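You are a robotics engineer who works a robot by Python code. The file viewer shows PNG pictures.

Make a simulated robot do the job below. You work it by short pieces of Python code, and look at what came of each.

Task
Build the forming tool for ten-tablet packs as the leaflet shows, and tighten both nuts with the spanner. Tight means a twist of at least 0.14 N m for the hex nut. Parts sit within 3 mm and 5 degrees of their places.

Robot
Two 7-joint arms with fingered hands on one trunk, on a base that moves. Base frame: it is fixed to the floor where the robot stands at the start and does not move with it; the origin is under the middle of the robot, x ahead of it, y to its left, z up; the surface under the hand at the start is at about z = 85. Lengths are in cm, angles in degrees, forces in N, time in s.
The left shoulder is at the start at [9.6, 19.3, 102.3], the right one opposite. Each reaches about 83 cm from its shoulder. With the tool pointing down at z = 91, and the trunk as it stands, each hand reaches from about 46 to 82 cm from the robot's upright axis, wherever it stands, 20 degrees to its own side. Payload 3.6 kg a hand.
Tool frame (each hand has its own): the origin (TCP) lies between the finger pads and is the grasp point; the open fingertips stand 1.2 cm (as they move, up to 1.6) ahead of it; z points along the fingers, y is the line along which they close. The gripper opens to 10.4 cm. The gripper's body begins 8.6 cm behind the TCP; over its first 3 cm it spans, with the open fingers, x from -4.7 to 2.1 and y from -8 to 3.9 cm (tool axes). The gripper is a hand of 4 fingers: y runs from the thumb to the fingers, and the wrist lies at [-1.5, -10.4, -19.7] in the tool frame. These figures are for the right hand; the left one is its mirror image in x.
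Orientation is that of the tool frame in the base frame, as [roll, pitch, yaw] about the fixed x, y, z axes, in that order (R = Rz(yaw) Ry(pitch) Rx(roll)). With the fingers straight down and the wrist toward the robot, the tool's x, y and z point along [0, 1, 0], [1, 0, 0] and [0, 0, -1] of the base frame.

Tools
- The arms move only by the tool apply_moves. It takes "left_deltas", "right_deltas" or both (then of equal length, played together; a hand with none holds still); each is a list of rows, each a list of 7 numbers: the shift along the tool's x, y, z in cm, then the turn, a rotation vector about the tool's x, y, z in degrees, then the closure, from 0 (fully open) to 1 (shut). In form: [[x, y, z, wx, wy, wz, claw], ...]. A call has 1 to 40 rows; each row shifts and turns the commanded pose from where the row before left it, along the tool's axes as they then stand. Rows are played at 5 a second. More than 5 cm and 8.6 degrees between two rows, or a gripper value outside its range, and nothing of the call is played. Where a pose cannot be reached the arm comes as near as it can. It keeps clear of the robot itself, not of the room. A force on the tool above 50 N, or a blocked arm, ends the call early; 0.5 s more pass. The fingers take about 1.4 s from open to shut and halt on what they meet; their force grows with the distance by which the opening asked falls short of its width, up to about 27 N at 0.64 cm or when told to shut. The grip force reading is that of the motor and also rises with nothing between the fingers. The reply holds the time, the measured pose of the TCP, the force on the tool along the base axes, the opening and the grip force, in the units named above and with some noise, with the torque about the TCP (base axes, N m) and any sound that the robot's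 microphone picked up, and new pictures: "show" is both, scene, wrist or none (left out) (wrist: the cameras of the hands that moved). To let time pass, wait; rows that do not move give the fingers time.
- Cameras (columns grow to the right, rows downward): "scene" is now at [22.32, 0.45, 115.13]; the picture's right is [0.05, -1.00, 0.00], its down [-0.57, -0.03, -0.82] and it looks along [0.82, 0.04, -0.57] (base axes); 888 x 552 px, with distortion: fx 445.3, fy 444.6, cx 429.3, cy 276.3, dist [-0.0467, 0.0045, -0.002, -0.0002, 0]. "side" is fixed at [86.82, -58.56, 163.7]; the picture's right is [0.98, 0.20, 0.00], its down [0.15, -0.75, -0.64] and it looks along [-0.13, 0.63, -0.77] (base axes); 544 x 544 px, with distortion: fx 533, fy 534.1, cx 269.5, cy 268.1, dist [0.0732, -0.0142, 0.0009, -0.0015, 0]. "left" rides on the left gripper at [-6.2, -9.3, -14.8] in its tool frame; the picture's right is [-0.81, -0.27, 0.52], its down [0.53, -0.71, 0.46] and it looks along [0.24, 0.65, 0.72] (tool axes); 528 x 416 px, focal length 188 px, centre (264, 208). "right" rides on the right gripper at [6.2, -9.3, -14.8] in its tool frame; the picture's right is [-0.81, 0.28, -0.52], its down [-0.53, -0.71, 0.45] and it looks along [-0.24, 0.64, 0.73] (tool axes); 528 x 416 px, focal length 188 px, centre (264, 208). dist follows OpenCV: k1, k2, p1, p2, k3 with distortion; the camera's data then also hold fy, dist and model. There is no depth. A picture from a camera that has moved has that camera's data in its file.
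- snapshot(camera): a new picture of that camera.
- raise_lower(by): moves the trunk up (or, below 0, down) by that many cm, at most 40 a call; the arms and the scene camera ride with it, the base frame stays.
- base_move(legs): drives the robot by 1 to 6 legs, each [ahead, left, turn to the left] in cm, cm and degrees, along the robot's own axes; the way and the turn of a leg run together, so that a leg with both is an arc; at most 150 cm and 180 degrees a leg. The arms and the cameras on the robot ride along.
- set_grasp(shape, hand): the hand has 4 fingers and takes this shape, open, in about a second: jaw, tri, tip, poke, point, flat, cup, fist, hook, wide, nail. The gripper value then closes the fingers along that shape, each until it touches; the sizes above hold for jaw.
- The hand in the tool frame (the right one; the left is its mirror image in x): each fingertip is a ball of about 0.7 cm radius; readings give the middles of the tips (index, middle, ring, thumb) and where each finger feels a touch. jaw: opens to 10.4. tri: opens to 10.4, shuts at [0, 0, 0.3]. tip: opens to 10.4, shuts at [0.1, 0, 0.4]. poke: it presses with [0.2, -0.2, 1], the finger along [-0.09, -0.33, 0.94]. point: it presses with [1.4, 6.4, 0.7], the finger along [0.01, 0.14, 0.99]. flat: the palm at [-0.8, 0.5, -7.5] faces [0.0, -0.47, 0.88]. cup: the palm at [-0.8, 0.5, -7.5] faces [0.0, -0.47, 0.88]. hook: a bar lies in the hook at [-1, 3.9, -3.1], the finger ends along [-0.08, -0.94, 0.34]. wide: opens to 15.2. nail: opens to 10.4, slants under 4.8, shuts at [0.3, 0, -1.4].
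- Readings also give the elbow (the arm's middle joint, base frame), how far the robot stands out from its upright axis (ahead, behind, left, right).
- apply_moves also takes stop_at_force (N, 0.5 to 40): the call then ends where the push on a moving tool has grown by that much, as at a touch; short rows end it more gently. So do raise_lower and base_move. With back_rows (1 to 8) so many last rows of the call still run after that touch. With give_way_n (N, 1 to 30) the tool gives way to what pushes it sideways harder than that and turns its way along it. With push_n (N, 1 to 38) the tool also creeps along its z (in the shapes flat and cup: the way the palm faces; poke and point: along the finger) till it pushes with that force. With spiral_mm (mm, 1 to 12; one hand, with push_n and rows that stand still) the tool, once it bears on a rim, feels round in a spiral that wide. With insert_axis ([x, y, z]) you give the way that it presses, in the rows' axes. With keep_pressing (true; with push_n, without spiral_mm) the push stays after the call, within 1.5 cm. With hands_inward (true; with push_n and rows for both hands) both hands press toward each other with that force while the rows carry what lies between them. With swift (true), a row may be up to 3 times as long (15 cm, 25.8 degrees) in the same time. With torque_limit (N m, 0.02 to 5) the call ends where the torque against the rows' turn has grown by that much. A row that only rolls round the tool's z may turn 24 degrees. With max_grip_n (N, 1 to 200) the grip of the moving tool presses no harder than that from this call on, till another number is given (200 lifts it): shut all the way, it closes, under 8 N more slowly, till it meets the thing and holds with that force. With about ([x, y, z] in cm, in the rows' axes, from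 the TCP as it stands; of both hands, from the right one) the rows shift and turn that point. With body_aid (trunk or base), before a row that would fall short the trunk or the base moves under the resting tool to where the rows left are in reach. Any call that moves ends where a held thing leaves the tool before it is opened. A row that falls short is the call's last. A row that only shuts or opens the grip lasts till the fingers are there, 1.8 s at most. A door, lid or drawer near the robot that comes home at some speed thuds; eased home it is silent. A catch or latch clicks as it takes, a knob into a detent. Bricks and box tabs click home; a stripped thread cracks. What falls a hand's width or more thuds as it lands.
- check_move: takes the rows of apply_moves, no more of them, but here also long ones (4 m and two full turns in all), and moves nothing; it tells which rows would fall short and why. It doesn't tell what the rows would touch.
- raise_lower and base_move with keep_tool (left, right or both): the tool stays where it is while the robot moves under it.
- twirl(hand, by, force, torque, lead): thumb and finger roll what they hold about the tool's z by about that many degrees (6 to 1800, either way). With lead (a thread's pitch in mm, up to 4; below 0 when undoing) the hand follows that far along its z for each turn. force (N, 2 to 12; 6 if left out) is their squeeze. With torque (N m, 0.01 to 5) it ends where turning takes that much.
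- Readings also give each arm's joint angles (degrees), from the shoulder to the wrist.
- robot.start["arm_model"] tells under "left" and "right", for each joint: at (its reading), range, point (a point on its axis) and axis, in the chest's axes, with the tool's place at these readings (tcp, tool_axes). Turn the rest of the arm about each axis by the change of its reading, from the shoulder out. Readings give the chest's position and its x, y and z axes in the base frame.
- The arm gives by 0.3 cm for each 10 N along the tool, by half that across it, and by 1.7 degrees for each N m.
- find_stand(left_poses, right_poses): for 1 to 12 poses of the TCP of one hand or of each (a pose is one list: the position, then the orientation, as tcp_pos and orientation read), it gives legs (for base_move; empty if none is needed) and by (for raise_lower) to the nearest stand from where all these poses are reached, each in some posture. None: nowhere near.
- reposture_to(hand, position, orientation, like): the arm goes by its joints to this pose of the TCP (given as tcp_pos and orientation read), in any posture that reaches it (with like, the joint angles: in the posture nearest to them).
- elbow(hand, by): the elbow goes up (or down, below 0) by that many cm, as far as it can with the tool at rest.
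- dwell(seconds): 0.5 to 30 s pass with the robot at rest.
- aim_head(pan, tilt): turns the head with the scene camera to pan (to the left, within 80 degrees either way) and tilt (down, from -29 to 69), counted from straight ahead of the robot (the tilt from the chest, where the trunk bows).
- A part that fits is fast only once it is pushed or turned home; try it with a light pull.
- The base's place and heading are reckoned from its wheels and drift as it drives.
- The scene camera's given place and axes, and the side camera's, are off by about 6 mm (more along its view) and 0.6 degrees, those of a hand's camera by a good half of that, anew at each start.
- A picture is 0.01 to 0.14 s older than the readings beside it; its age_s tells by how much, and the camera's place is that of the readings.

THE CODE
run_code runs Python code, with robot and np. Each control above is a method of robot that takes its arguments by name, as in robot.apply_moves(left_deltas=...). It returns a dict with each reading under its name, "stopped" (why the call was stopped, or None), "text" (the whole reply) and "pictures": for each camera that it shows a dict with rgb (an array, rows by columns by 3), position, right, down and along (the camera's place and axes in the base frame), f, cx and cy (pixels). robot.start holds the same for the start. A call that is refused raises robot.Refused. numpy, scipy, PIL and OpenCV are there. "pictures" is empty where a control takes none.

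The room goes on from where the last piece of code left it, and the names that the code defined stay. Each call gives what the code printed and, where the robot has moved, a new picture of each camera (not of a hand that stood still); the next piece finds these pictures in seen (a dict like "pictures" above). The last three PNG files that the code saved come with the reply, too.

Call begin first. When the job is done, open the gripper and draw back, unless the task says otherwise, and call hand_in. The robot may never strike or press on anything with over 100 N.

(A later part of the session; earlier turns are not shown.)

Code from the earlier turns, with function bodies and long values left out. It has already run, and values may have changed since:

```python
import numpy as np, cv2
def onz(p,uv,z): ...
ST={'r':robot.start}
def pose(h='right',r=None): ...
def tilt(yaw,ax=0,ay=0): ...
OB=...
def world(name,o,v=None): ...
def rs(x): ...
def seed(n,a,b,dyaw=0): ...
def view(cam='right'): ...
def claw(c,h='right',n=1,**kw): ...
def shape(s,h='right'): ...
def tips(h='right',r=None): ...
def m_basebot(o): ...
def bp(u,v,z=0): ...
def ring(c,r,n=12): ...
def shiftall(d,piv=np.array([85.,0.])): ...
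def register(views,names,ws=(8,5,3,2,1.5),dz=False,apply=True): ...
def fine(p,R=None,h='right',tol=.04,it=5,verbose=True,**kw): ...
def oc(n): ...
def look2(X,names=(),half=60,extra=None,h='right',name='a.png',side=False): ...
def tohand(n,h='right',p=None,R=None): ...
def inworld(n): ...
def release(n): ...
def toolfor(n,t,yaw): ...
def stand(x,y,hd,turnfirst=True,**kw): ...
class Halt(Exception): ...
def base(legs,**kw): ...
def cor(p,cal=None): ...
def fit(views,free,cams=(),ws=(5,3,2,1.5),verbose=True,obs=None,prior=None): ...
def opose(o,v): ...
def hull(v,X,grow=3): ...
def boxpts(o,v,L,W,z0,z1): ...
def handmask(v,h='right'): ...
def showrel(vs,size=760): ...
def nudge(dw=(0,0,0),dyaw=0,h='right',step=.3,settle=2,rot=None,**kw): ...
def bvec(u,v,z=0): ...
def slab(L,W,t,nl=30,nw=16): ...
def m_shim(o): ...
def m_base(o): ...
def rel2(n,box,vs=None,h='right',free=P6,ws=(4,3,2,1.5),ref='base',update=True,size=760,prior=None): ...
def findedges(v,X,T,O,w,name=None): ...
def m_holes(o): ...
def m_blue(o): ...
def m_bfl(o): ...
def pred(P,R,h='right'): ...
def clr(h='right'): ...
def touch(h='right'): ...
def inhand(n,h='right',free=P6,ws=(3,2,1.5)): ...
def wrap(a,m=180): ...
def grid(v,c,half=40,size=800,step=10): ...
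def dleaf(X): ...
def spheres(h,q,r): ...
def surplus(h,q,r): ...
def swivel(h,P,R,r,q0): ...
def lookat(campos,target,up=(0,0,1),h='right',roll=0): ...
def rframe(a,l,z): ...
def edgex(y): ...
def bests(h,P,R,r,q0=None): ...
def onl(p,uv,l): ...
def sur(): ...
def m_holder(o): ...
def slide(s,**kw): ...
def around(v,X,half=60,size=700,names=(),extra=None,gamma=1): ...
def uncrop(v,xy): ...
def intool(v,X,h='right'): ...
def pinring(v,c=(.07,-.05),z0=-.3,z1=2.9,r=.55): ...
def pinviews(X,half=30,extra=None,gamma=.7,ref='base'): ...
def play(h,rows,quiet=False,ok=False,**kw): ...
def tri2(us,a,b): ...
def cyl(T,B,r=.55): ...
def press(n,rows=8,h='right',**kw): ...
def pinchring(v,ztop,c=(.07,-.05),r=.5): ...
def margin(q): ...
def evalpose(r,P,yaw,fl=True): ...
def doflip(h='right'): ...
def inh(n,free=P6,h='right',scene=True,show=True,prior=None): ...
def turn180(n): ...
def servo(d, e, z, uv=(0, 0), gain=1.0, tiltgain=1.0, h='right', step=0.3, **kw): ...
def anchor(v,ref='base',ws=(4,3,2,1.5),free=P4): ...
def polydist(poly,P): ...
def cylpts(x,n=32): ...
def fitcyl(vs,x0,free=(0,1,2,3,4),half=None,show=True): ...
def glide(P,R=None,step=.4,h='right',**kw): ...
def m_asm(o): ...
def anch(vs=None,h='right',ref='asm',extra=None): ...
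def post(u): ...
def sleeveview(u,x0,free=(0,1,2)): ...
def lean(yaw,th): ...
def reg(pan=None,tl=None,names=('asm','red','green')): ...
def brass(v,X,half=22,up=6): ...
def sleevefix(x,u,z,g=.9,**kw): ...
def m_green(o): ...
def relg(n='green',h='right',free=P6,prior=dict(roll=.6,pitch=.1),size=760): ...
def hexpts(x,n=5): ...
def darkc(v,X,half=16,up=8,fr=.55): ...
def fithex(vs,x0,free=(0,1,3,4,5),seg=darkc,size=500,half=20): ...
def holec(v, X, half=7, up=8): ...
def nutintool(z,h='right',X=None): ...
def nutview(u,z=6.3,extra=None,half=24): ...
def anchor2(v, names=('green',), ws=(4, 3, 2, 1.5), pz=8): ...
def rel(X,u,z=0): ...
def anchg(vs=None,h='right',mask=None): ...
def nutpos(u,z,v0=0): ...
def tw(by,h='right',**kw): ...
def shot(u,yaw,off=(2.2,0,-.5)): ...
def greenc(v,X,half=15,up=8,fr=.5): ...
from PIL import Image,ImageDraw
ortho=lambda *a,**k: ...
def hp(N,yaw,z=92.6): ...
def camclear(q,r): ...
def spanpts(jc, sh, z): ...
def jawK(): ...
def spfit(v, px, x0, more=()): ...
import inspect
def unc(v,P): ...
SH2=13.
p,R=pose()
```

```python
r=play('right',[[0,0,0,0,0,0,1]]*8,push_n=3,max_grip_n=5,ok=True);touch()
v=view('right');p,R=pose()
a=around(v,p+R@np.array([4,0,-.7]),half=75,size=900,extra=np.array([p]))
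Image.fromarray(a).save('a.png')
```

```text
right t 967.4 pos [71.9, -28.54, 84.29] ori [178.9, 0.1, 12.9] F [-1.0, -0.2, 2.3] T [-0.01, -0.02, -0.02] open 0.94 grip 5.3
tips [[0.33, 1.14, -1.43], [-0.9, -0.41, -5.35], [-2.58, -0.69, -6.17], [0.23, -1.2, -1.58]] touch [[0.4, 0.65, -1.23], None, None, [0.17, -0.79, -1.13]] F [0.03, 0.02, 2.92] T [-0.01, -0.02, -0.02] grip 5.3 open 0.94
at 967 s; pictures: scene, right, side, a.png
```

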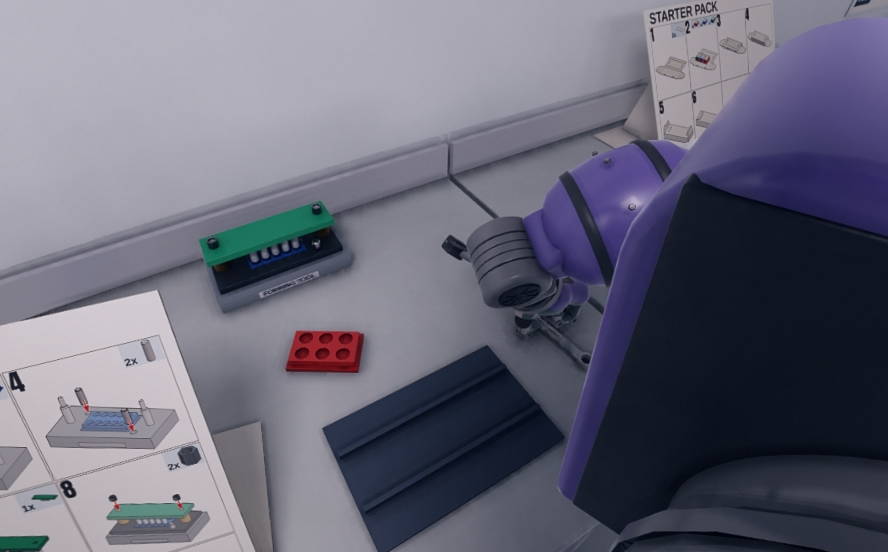

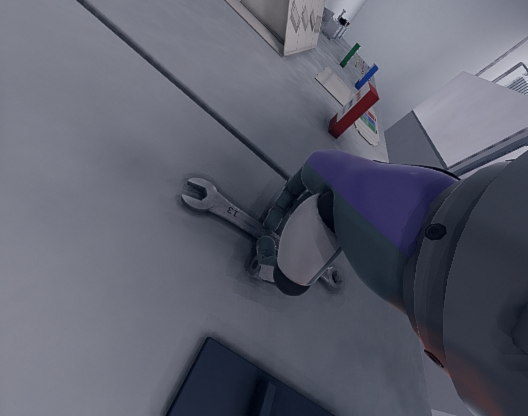

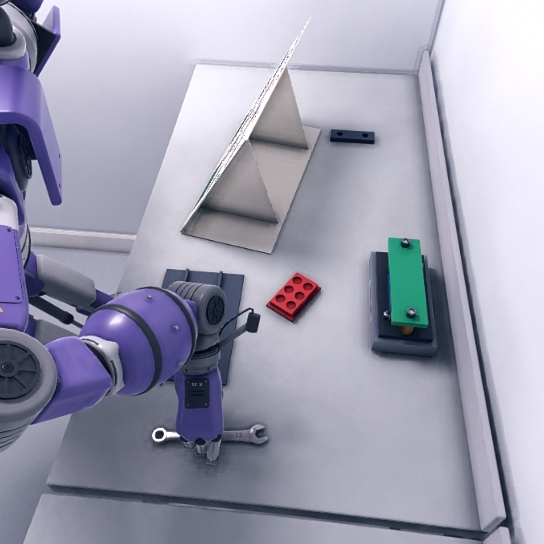

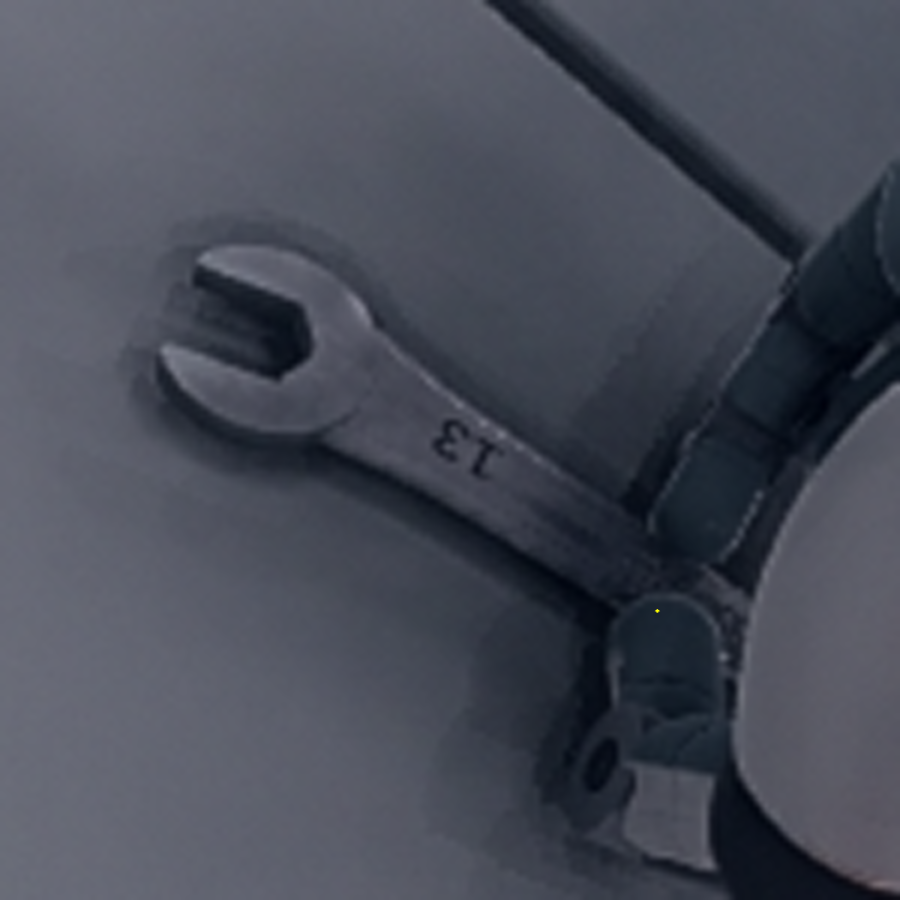

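```python
px=unc(v,[[161,349],[278,377],[311,345],[301,303],[197,262]])
x=spfit(v,px,[79,-27,85.45,0,0,13])
nudge((0,0,.7),step=.25,settle=3);touch()
v=view('right');p,R=pose()
a=around(v,p+R@np.array([4,0,-.7]),half=75,size=900,extra=np.array([p]))
Image.fromarray(a).save('a.png')
```

```text
spanner [ 78.76 -26.6   85.55  -5.48   5.94  11.5 ] rms 0.53
right t 968.7 pos [71.98, -28.59, 84.69] ori [178.9, 0.1, 12.9] F [-0.5, -0.2, -1.8] T [-0.02, -0.01, 0.04] open 0.66 grip 4.9
tips [[0.29, 1.02, -1.28], [-0.95, -0.33, -5.65], [-2.5, -0.42, -6.36], [0.24, -1.31, -1.5]] touch [[0.22, 0.44, -1.01], None, None, [0.17, -1.0, -0.89]] F [-0.11, -0.13, -0.49] T [-0.02, -0.01, 0.04] grip 4.9 open 0.66
at 969 s; pictures: scene, right, side, a.png
```

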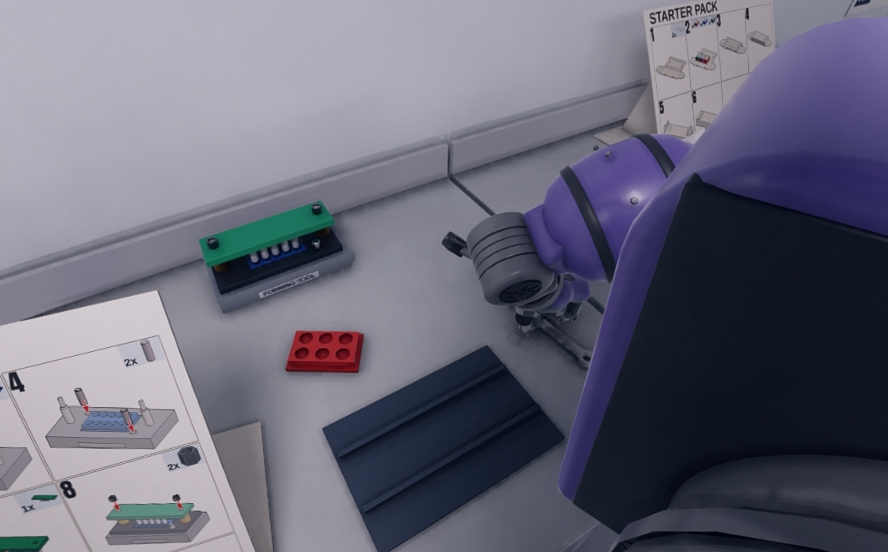

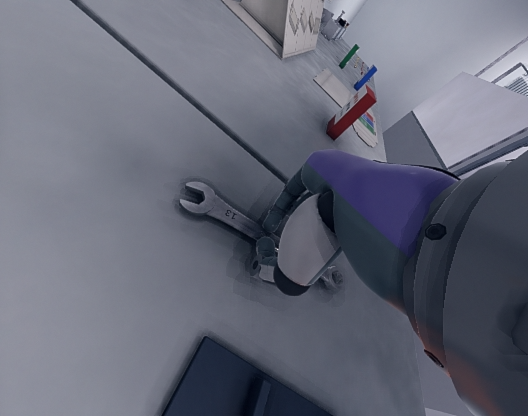

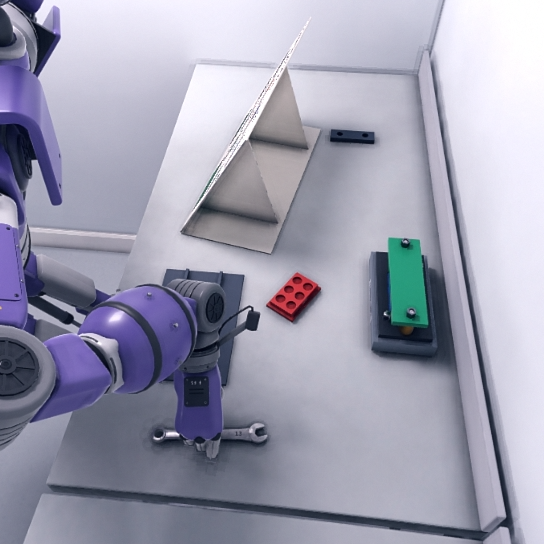

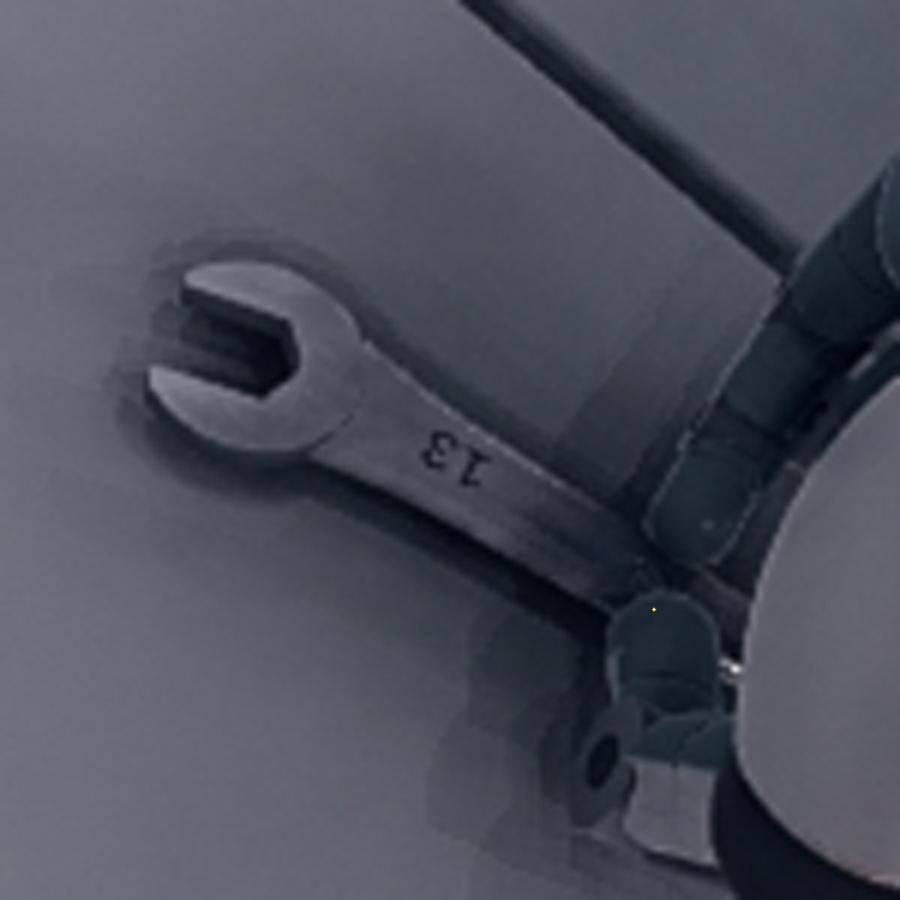

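```python
px=unc(v,[[149,369],[263,396],[299,363],[289,321],[184,277]])
x=spfit(v,px,[79,-27,85.45,0,0,13])
nudge((0,0,.6),step=.25,settle=4);touch()
v=view('right');p,R=pose()
a=around(v,p+R@np.array([4,0,-.7]),half=75,size=900,extra=np.array([p]))
Image.fromarray(a).save('a.png')
```

```text
spanner [ 78.8  -26.45  85.79  -7.52   3.46  11.82] rms 0.53
right t 970.2 pos [71.87, -28.62, 85.48] ori [178.9, 0.1, 12.9] F [-0.2, 0.2, -1.2] T [0.0, -0.02, -0.03] open 0.66 grip 4.8
tips [[0.29, 1.02, -1.28], [-0.95, -0.33, -5.65], [-2.5, -0.42, -6.36], [0.24, -1.31, -1.5]] touch [[0.18, 0.46, -1.01], None, None, [0.17, -0.89, -0.93]] F [0.07, 0.15, -0.89] T [0.0, -0.02, -0.03] grip 4.8 open 0.66
at 970 s; pictures: scene, right, side, a.png
```

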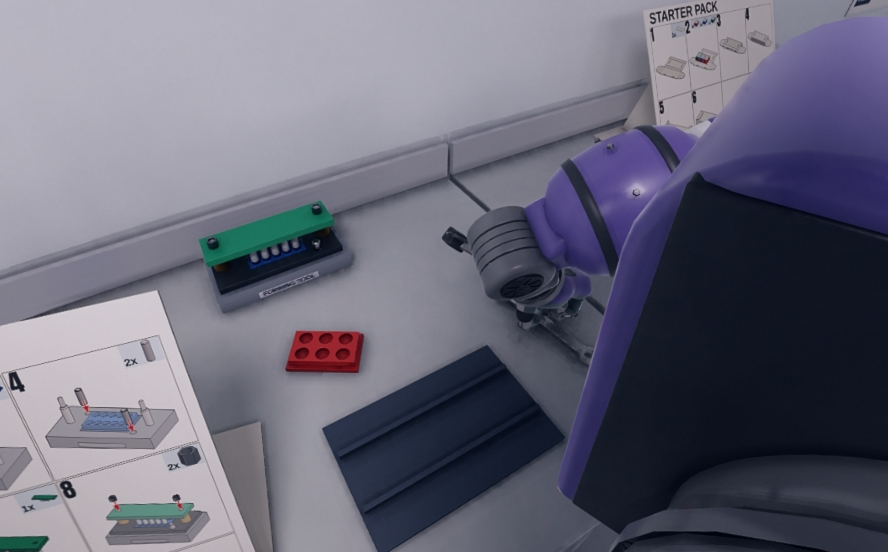

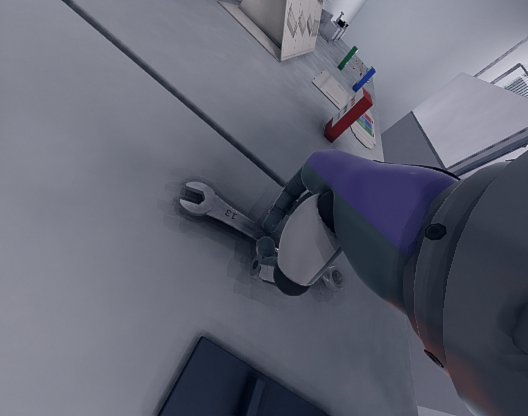

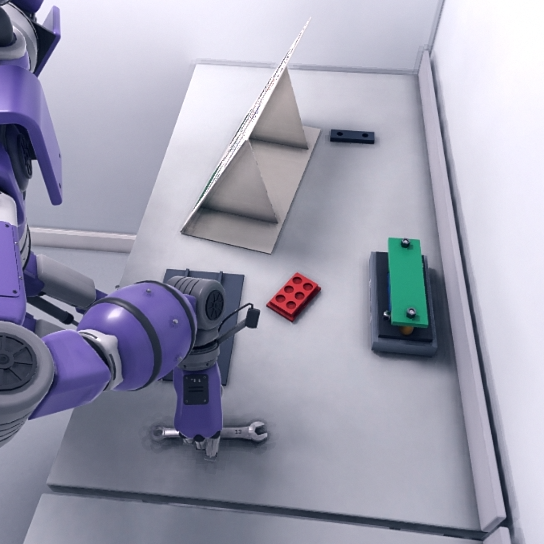

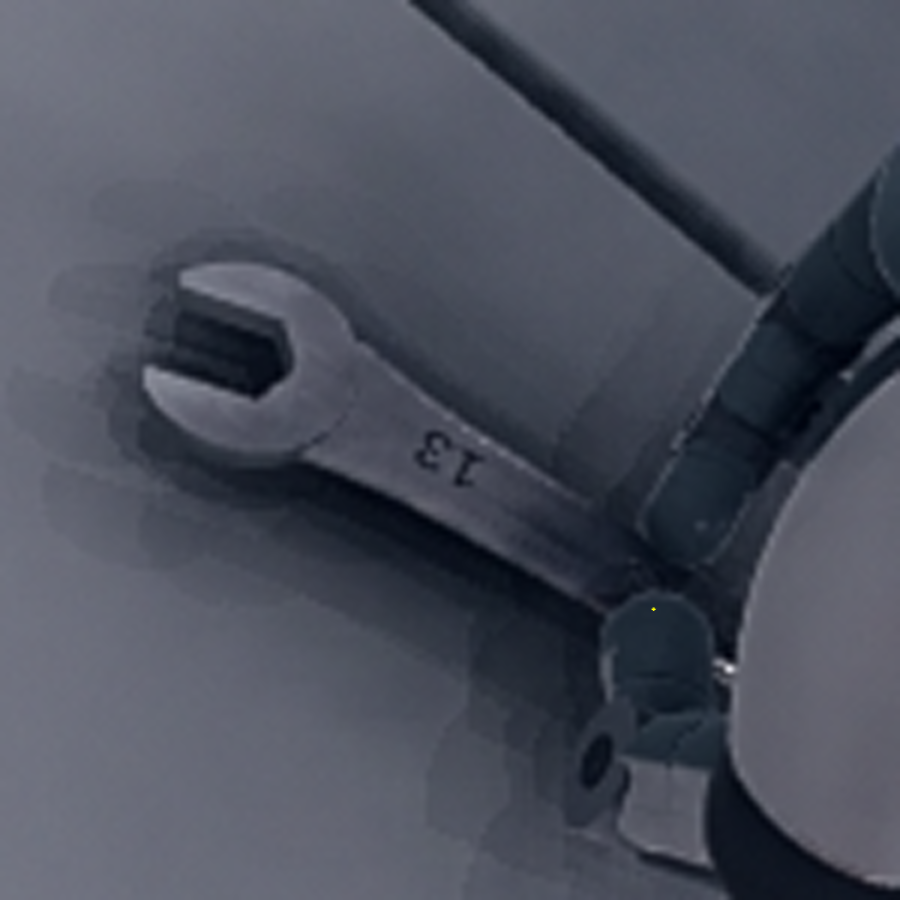

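```python
px=unc(v,[[144,369],[256,398],[292,364],[282,321],[180,278]])
x=spfit(v,px,[79,-27,86.45,0,0,13])
p,R=pose();print('in tool',R.T@(x[:3]-p))
SP0=px.copy()
glide([87.5,-15.5,86.3],tilt(14,-1,0),step=.8);touch()
v=view('right');p,R=pose()
a=around(v,p+R@np.array([4,0,-.7]),half=75,size=900,extra=np.array([p]))
Image.fromarray(a).save('a.png')
```

```text
spanner [ 78.81 -26.55  86.34  -9.87   2.11  11.73] rms 0.47
in tool [ 7.23 -0.46 -0.88]
right t 976.1 pos [87.68, -15.47, 86.46] ori [179.2, 0.0, 13.8] F [-0.8, 0.4, -0.8] T [0.0, -0.02, 0.03] open 0.62 grip 5.1
tips [[0.43, 0.83, -1.36], [-0.95, -0.33, -5.65], [-2.5, -0.42, -6.36], [0.31, -1.46, -1.43]] touch [[0.25, 0.21, -1.17], None, None, [0.11, -0.88, -0.62]] F [0.15, 0.15, -0.41] T [0.0, -0.02, 0.03] grip 5.1 open 0.62
at 976 s; pictures: scene, right, side, a.png
```

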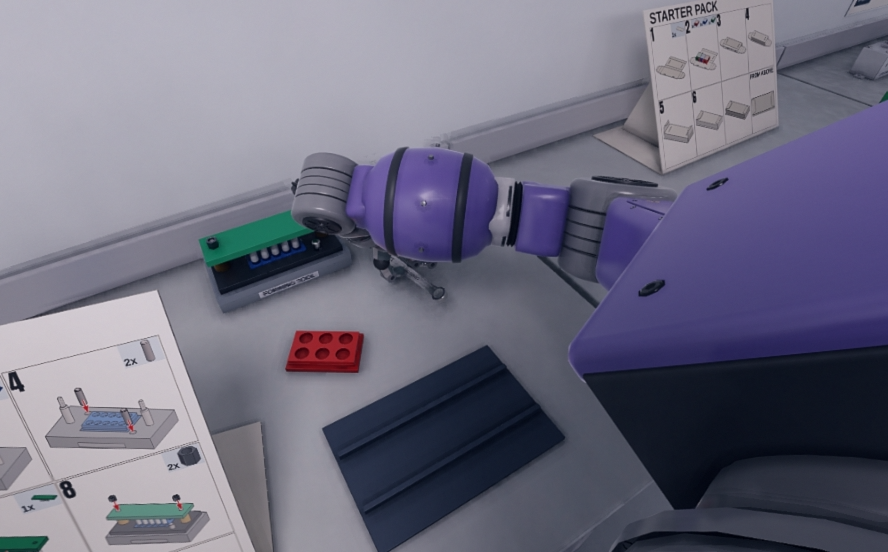

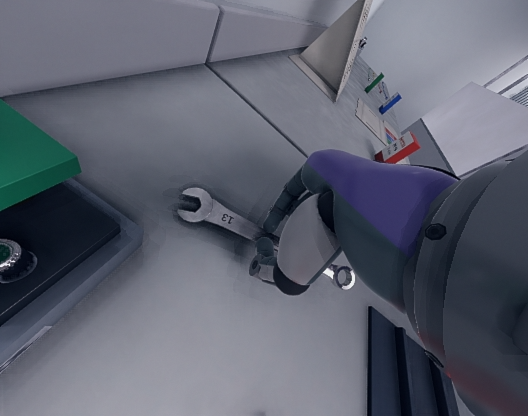

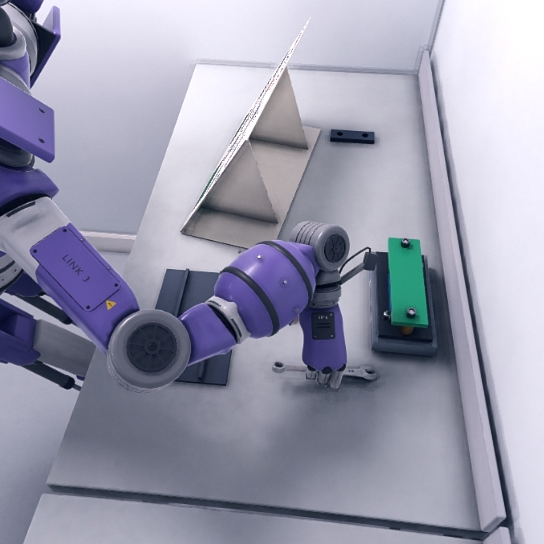

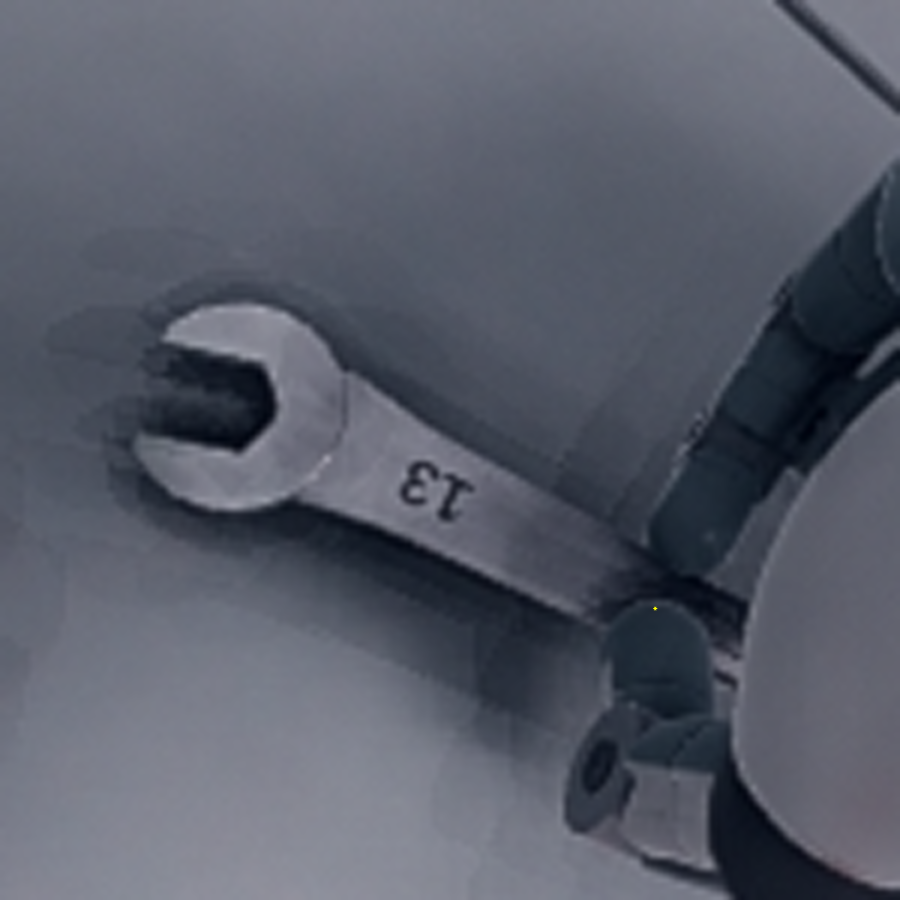

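```python
r=glide([87.0,-16.5,85.5],step=.3);touch()
r=glide([87.0,-16.5,84.6],step=.15,stop_at_force=3,ok=True);touch()
claw(.86,n=1);claw(.74,n=2);touch()
nudge((0,0,4.5),step=1)
v=view('right');p,R=pose()
o=ortho(v,(90,-15.5),85.45,0,16,8,70)
Image.fromarray(o).save('a.png')
```

```text
right t 977.8 pos [86.91, -16.52, 85.41] ori [179.2, 0.0, 13.8] F [0.1, -1.0, -0.9] T [0.0, 0.0, -0.04] open 0.52 grip 5.0
tips [[0.43, 0.83, -1.36], [-0.95, -0.33, -5.65], [-2.5, -0.42, -6.36], [0.31, -1.46, -1.43]] touch [[0.27, 0.4, -1.09], None, None, [-0.01, -0.82, -0.58]] F [0.17, -0.35, -0.77] T [0.0, 0.0, -0.04] grip 5.0 open 0.52
right t 979.6 pos [86.85, -16.53, 84.53] ori [178.9, 0.2, 13.8] F [-0.7, -0.3, 1.2] T [0.04, -0.03, 0.02] open 0.62 grip 4.9
tips [[0.29, 0.95, -1.14], [-0.95, -0.33, -5.65], [-2.5, -0.42, -6.36], [0.2, -1.29, -1.53]] touch [[0.17, 0.63, -0.93], None, None, [-0.09, -0.64, -0.78]] F [0.35, -0.14, 1.13] T [0.04, -0.03, 0.02] grip 4.9 open 0.62
right t 980.9 pos [86.85, -16.54, 84.5] ori [178.9, 0.2, 13.8] F [-1.1, 0.0, 0.1] T [0.0, -0.01, 0.03] open 1.49 grip 0.1
right t 981.7 pos [86.85, -16.53, 84.51] ori [178.9, 0.2, 13.8] F [0.3, -0.2, -0.5] T [0.0, 0.02, 0.01] open 2.75 grip 0.0
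tips [[0.3, 2.05, -1.21], [-0.84, -0.36, -4.8], [-2.57, -0.63, -5.52], [0.21, -2.21, -1.52]] touch None F [-0.08, 0.01, -0.27] T [0.0, 0.02, 0.01] grip 0.0 open 2.75
right t 983.2 pos [86.98, -16.64, 89.05] ori [178.8, 0.2, 13.8] F [-0.3, -0.7, -0.1] T [0.0, 0.03, -0.04] open 2.76 grip 0.0
at 983 s; pictures: scene, right, side, a.png
```

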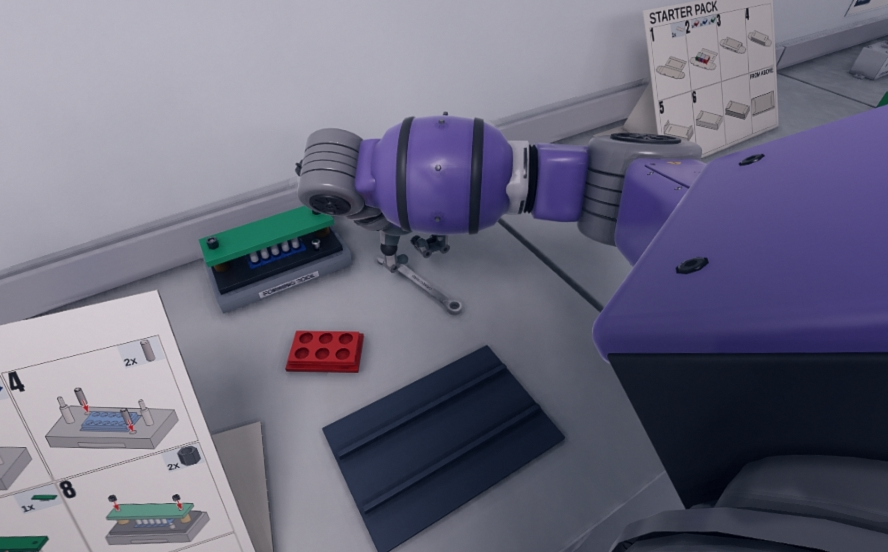

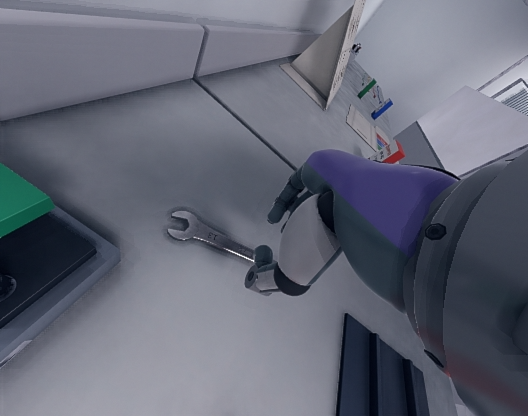

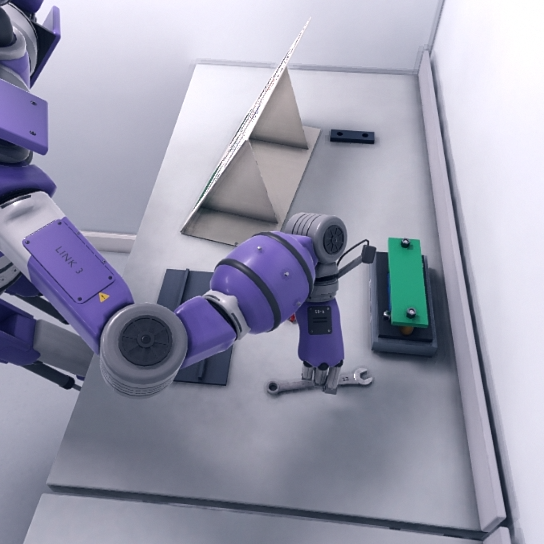

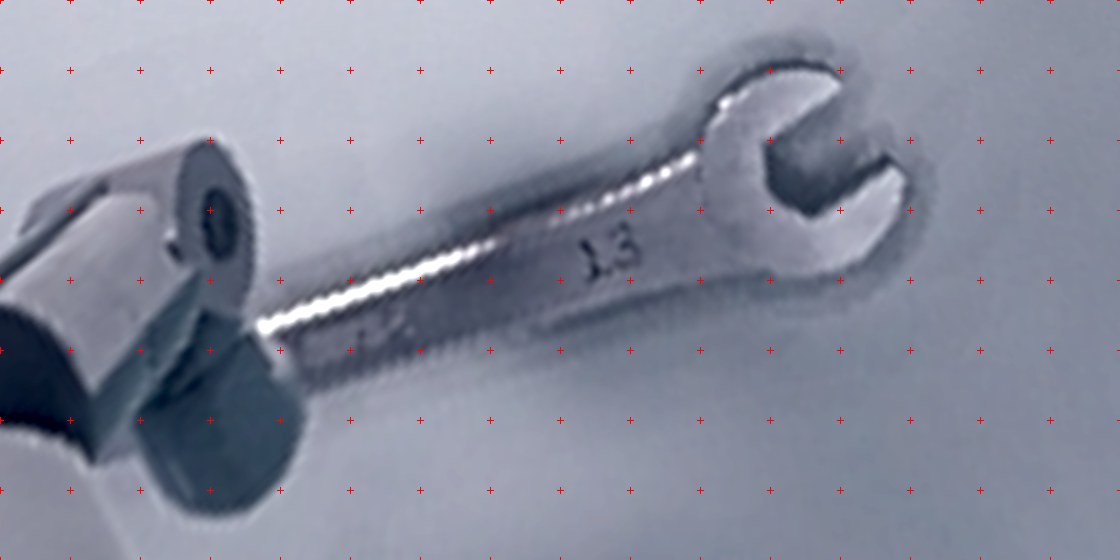

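```python
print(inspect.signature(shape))
shape('tri')
for c in (.5,.72,.87):
    claw(c,n=2,max_grip_n=12);touch()
claw(.68,n=2);touch()
v=view('right');p,R=pose()
a=around(v,p+R@np.array([2,0,1]),half=90,size=900,extra=np.array([p]))
Image.fromarray(a).save('a.png')
```

```text
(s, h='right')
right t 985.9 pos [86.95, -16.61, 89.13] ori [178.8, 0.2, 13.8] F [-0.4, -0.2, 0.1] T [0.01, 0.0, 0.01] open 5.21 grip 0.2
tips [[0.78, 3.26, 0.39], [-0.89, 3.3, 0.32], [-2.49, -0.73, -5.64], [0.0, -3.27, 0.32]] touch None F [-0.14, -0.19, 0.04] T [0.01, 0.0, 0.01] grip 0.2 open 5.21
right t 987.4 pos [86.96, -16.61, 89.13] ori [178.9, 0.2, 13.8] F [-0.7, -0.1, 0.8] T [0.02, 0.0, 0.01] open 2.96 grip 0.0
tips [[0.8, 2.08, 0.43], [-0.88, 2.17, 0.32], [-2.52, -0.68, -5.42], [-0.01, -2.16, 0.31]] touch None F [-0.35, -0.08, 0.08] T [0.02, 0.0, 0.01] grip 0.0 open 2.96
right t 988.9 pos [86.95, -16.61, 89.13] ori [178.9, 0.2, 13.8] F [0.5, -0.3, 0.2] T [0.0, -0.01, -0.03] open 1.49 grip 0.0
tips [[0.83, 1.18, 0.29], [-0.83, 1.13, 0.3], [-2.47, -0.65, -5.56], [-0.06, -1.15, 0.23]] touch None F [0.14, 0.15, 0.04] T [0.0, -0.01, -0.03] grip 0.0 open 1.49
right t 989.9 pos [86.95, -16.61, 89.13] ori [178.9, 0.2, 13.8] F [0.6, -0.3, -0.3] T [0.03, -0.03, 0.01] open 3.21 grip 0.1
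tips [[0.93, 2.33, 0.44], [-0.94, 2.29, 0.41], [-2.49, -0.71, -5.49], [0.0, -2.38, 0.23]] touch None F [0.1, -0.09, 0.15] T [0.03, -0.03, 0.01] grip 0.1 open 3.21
at 990 s; pictures: scene, right, side, a.png
```

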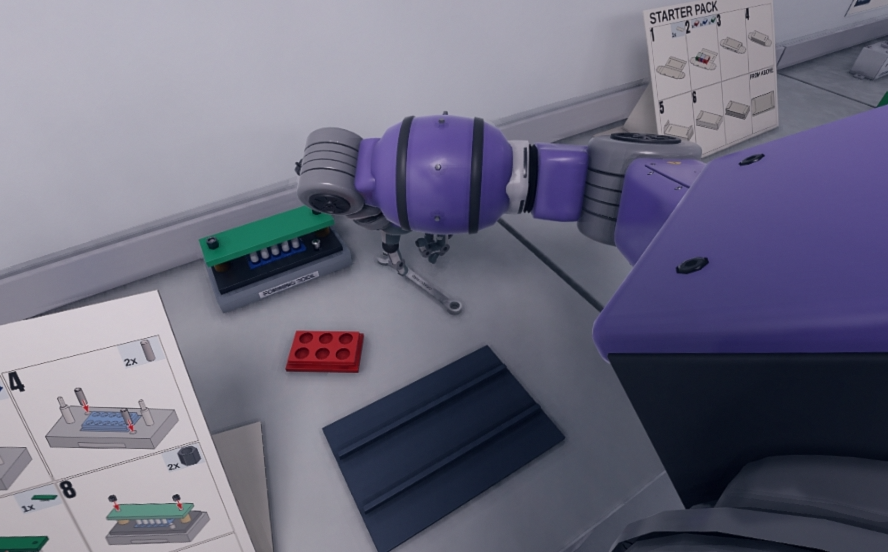

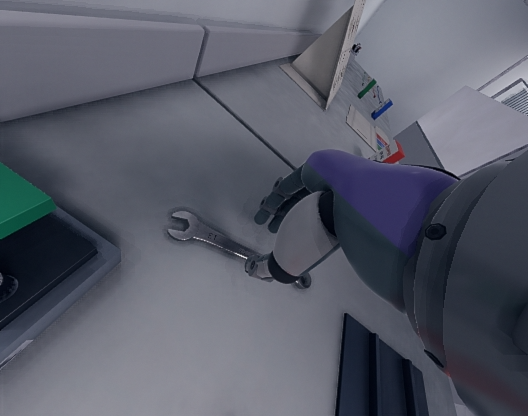

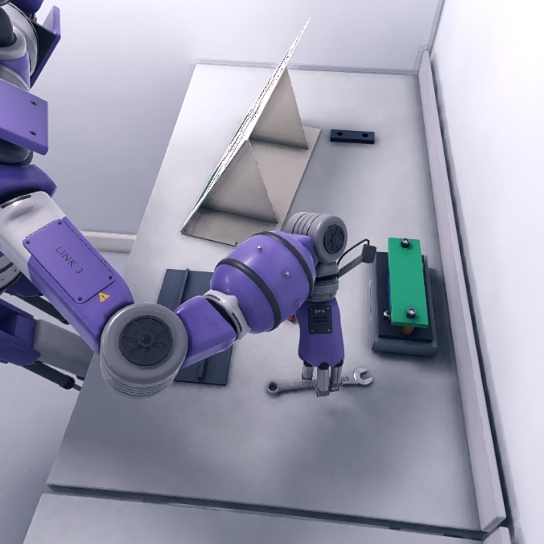

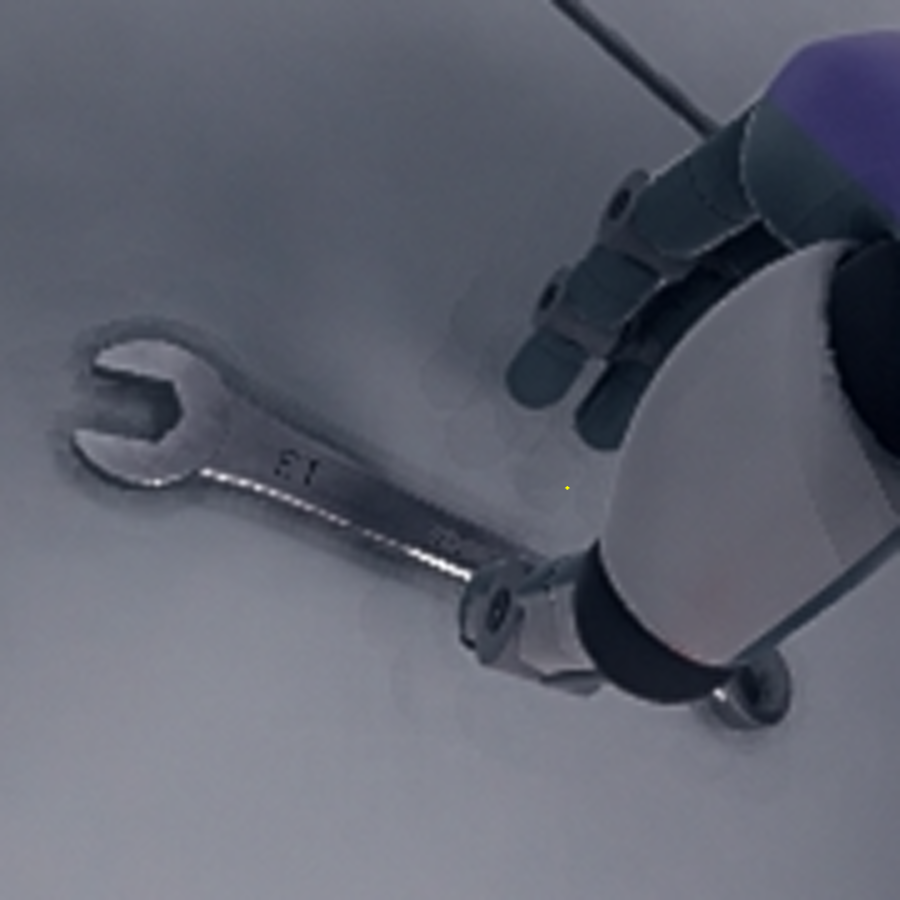

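```python
px=unc(v,[[74,434],[157,441],[181,412],[171,380],[94,362]])
x=spfit(v,px,[93.6,-13.7,85.45,0,0,18])
print(np.array([onz(cor(v),q,85.45) for q in px]))
SH3=18.4;e=np.array([np.cos(np.radians(SH3)),np.sin(np.radians(SH3))])
G=np.array([87.7,-16.1])-e*.6
print(G,np.linalg.norm(G-[93.63,-13.74]))
Rg=tilt(SH3,-1.3,0)
glide(np.r_[G,87.6],Rg,step=.5)
glide(np.r_[G,86.4],Rg,step=.3,stop_at_force=3,ok=True);touch()
v=view('right')
o=ortho(v,G+e*2,85.45,SH3,14,8,70,pts=np.array([pose()[0]+pose()[1]@np.array(t) for t in np.array(ST['r']['right_fingertips'])[[0,1,3]]]))
Image.fromarray(o).save('a.png')
```

```text
spanner [ 93.74 -13.87  85.6  -11.07   7.41  17.59] rms 0.41
[[ 94.14 -12.72  85.45]
 [ 93.08 -13.64  85.45]
 [ 93.2  -14.38  85.45]
 [ 93.8  -14.73  85.45]
 [ 94.97 -13.96  85.45]]
[ 87.13 -16.29] 6.981448257453199
right t 991.2 pos [87.19, -16.16, 87.55] ori [178.7, 0.2, 18.2] F [0.2, -0.3, 0.5] T [0.03, 0.0, -0.02] open 3.21 grip 0.0
right t 992.6 pos [87.12, -16.32, 86.42] ori [178.8, -0.1, 18.5] F [0.6, -0.3, 0.2] T [-0.01, 0.0, 0.02] open 3.21 grip 0.1
tips [[0.93, 2.33, 0.44], [-0.94, 2.29, 0.41], [-2.49, -0.71, -5.49], [0.0, -2.38, 0.23]] touch None F [0.37, 0.2, 0.05] T [-0.01, 0.0, 0.02] grip 0.1 open 3.21
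at 993 s; pictures: scene, right, side, a.png
```

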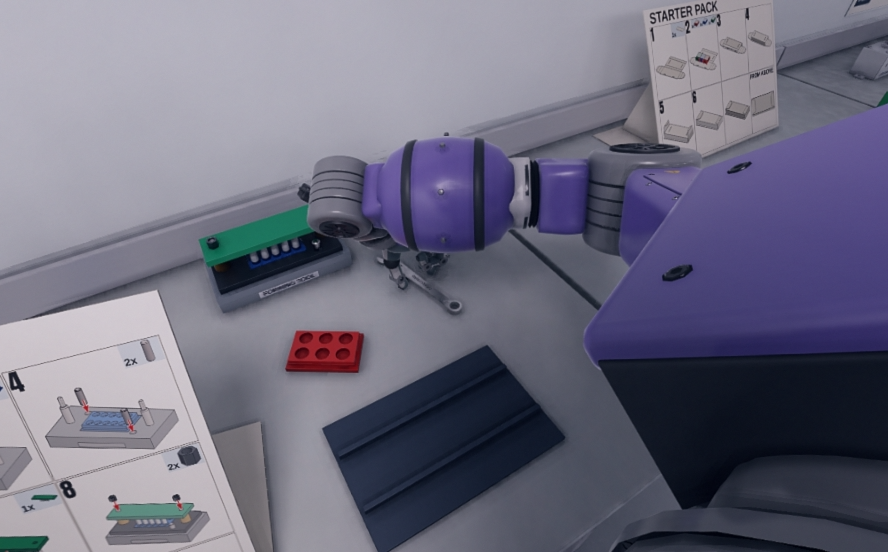

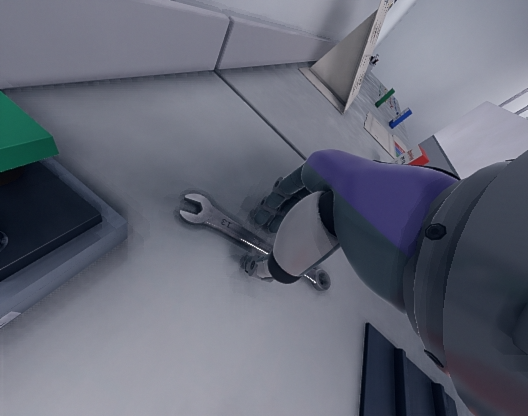

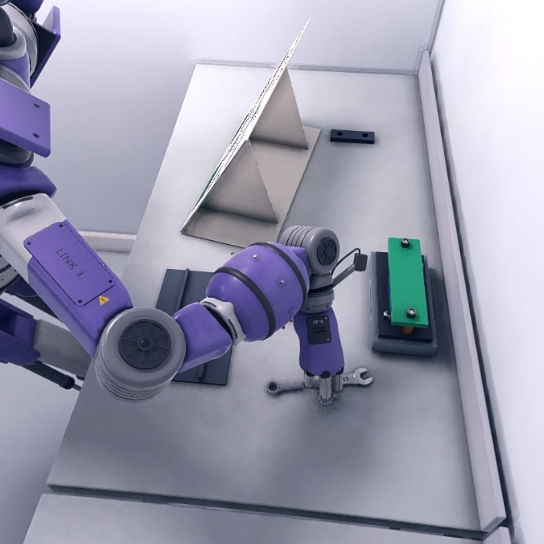

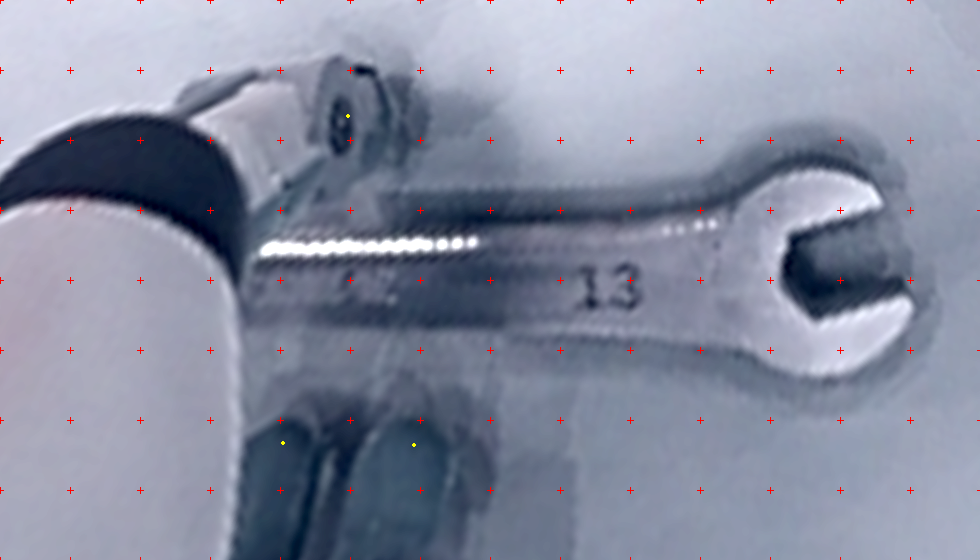

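```python
claw(.77,n=2)
press(4,rows=10);print(pose()[0],ST['r']['right_orientation'])
```

```text
right t 994.0 pos [87.11, -16.32, 86.43] ori [178.8, -0.1, 18.5] F [0.0, -0.4, 0.1] T [0.04, 0.01, -0.02] open 2.29 grip 0.1
right t 996.2 pos [87.15, -16.34, 86.19] ori [179.0, -0.4, 18.5] F [0.0, 1.0, 4.9] T [0.09, 0.03, -0.01] open 2.43 grip 0.1
tips [[0.82, 1.92, 0.4], [-0.9, 1.9, 0.32], [-2.49, -0.71, -5.49], [-0.01, -1.92, 0.2]] touch [None, None, None, [0.37, -2.31, 1.18]] F [-0.2, 0.26, 3.56] T [0.09, 0.03, -0.01] grip 0.1 open 2.43
[ 87.15 -16.34  86.19] [179.0, -0.4, 18.5]
at 996 s; pictures: scene, right, side
```

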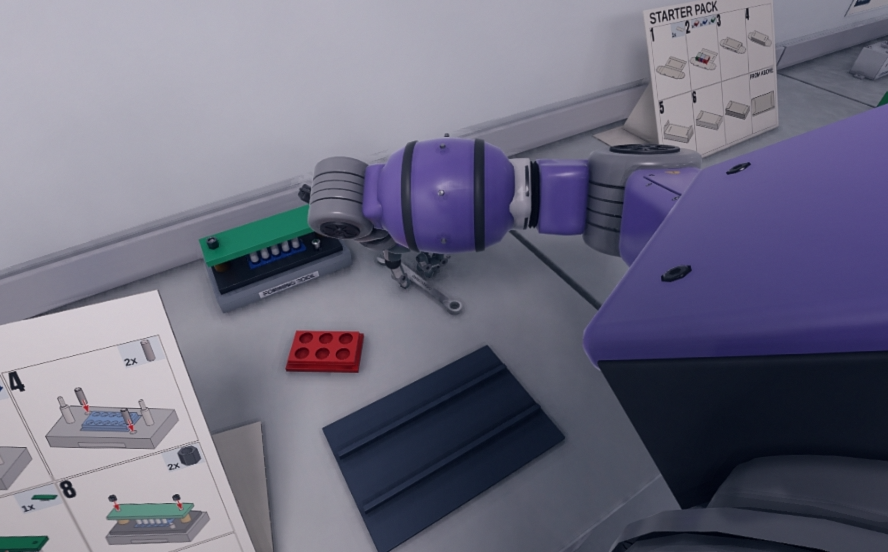

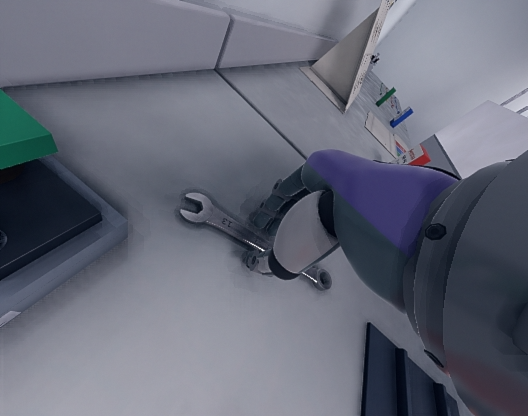

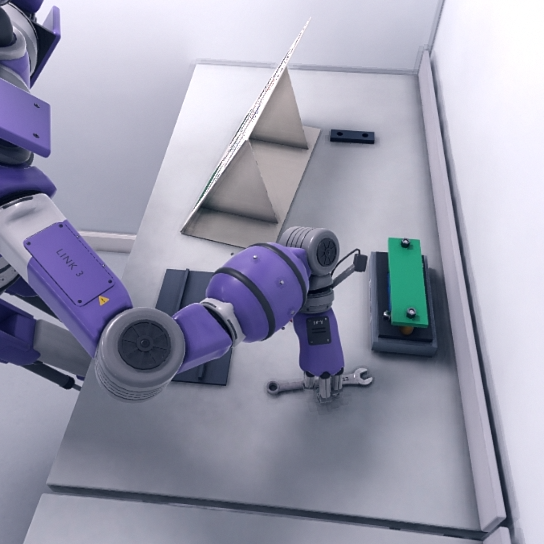

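```python
nudge((0,0,4),step=1)
s=view('scene');sd=view('side')
for z in (85.3,86.3):
    print(z,[onz(cor(s),q,z).round(1) for q in [(323,428),(488,347),(564,438),(388,551),(337,455),(503,367),(365,510),(538,408)]])
im=Image.fromarray(np.clip((s['rgb']/255.)**.55*255,0,255).astype(np.uint8)).crop((300,330,590,552)).resize((1160,888),Image.BICUBIC);im.save('a.png')
print([k for k in OB]); 
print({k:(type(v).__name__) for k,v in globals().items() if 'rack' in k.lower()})
```

```text
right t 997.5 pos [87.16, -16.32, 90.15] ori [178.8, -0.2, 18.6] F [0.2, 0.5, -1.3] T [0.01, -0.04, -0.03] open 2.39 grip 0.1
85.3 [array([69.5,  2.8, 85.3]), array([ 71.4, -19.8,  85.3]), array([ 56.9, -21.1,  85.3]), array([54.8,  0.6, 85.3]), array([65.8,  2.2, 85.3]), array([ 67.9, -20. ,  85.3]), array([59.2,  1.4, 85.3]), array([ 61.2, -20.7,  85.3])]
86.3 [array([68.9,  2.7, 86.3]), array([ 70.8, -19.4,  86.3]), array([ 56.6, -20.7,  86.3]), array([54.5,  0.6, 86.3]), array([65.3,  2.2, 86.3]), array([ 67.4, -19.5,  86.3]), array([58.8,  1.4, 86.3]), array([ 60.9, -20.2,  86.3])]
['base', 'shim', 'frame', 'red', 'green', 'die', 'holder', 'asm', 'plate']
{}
at 998 s; pictures: scene, right, side, a.png
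```

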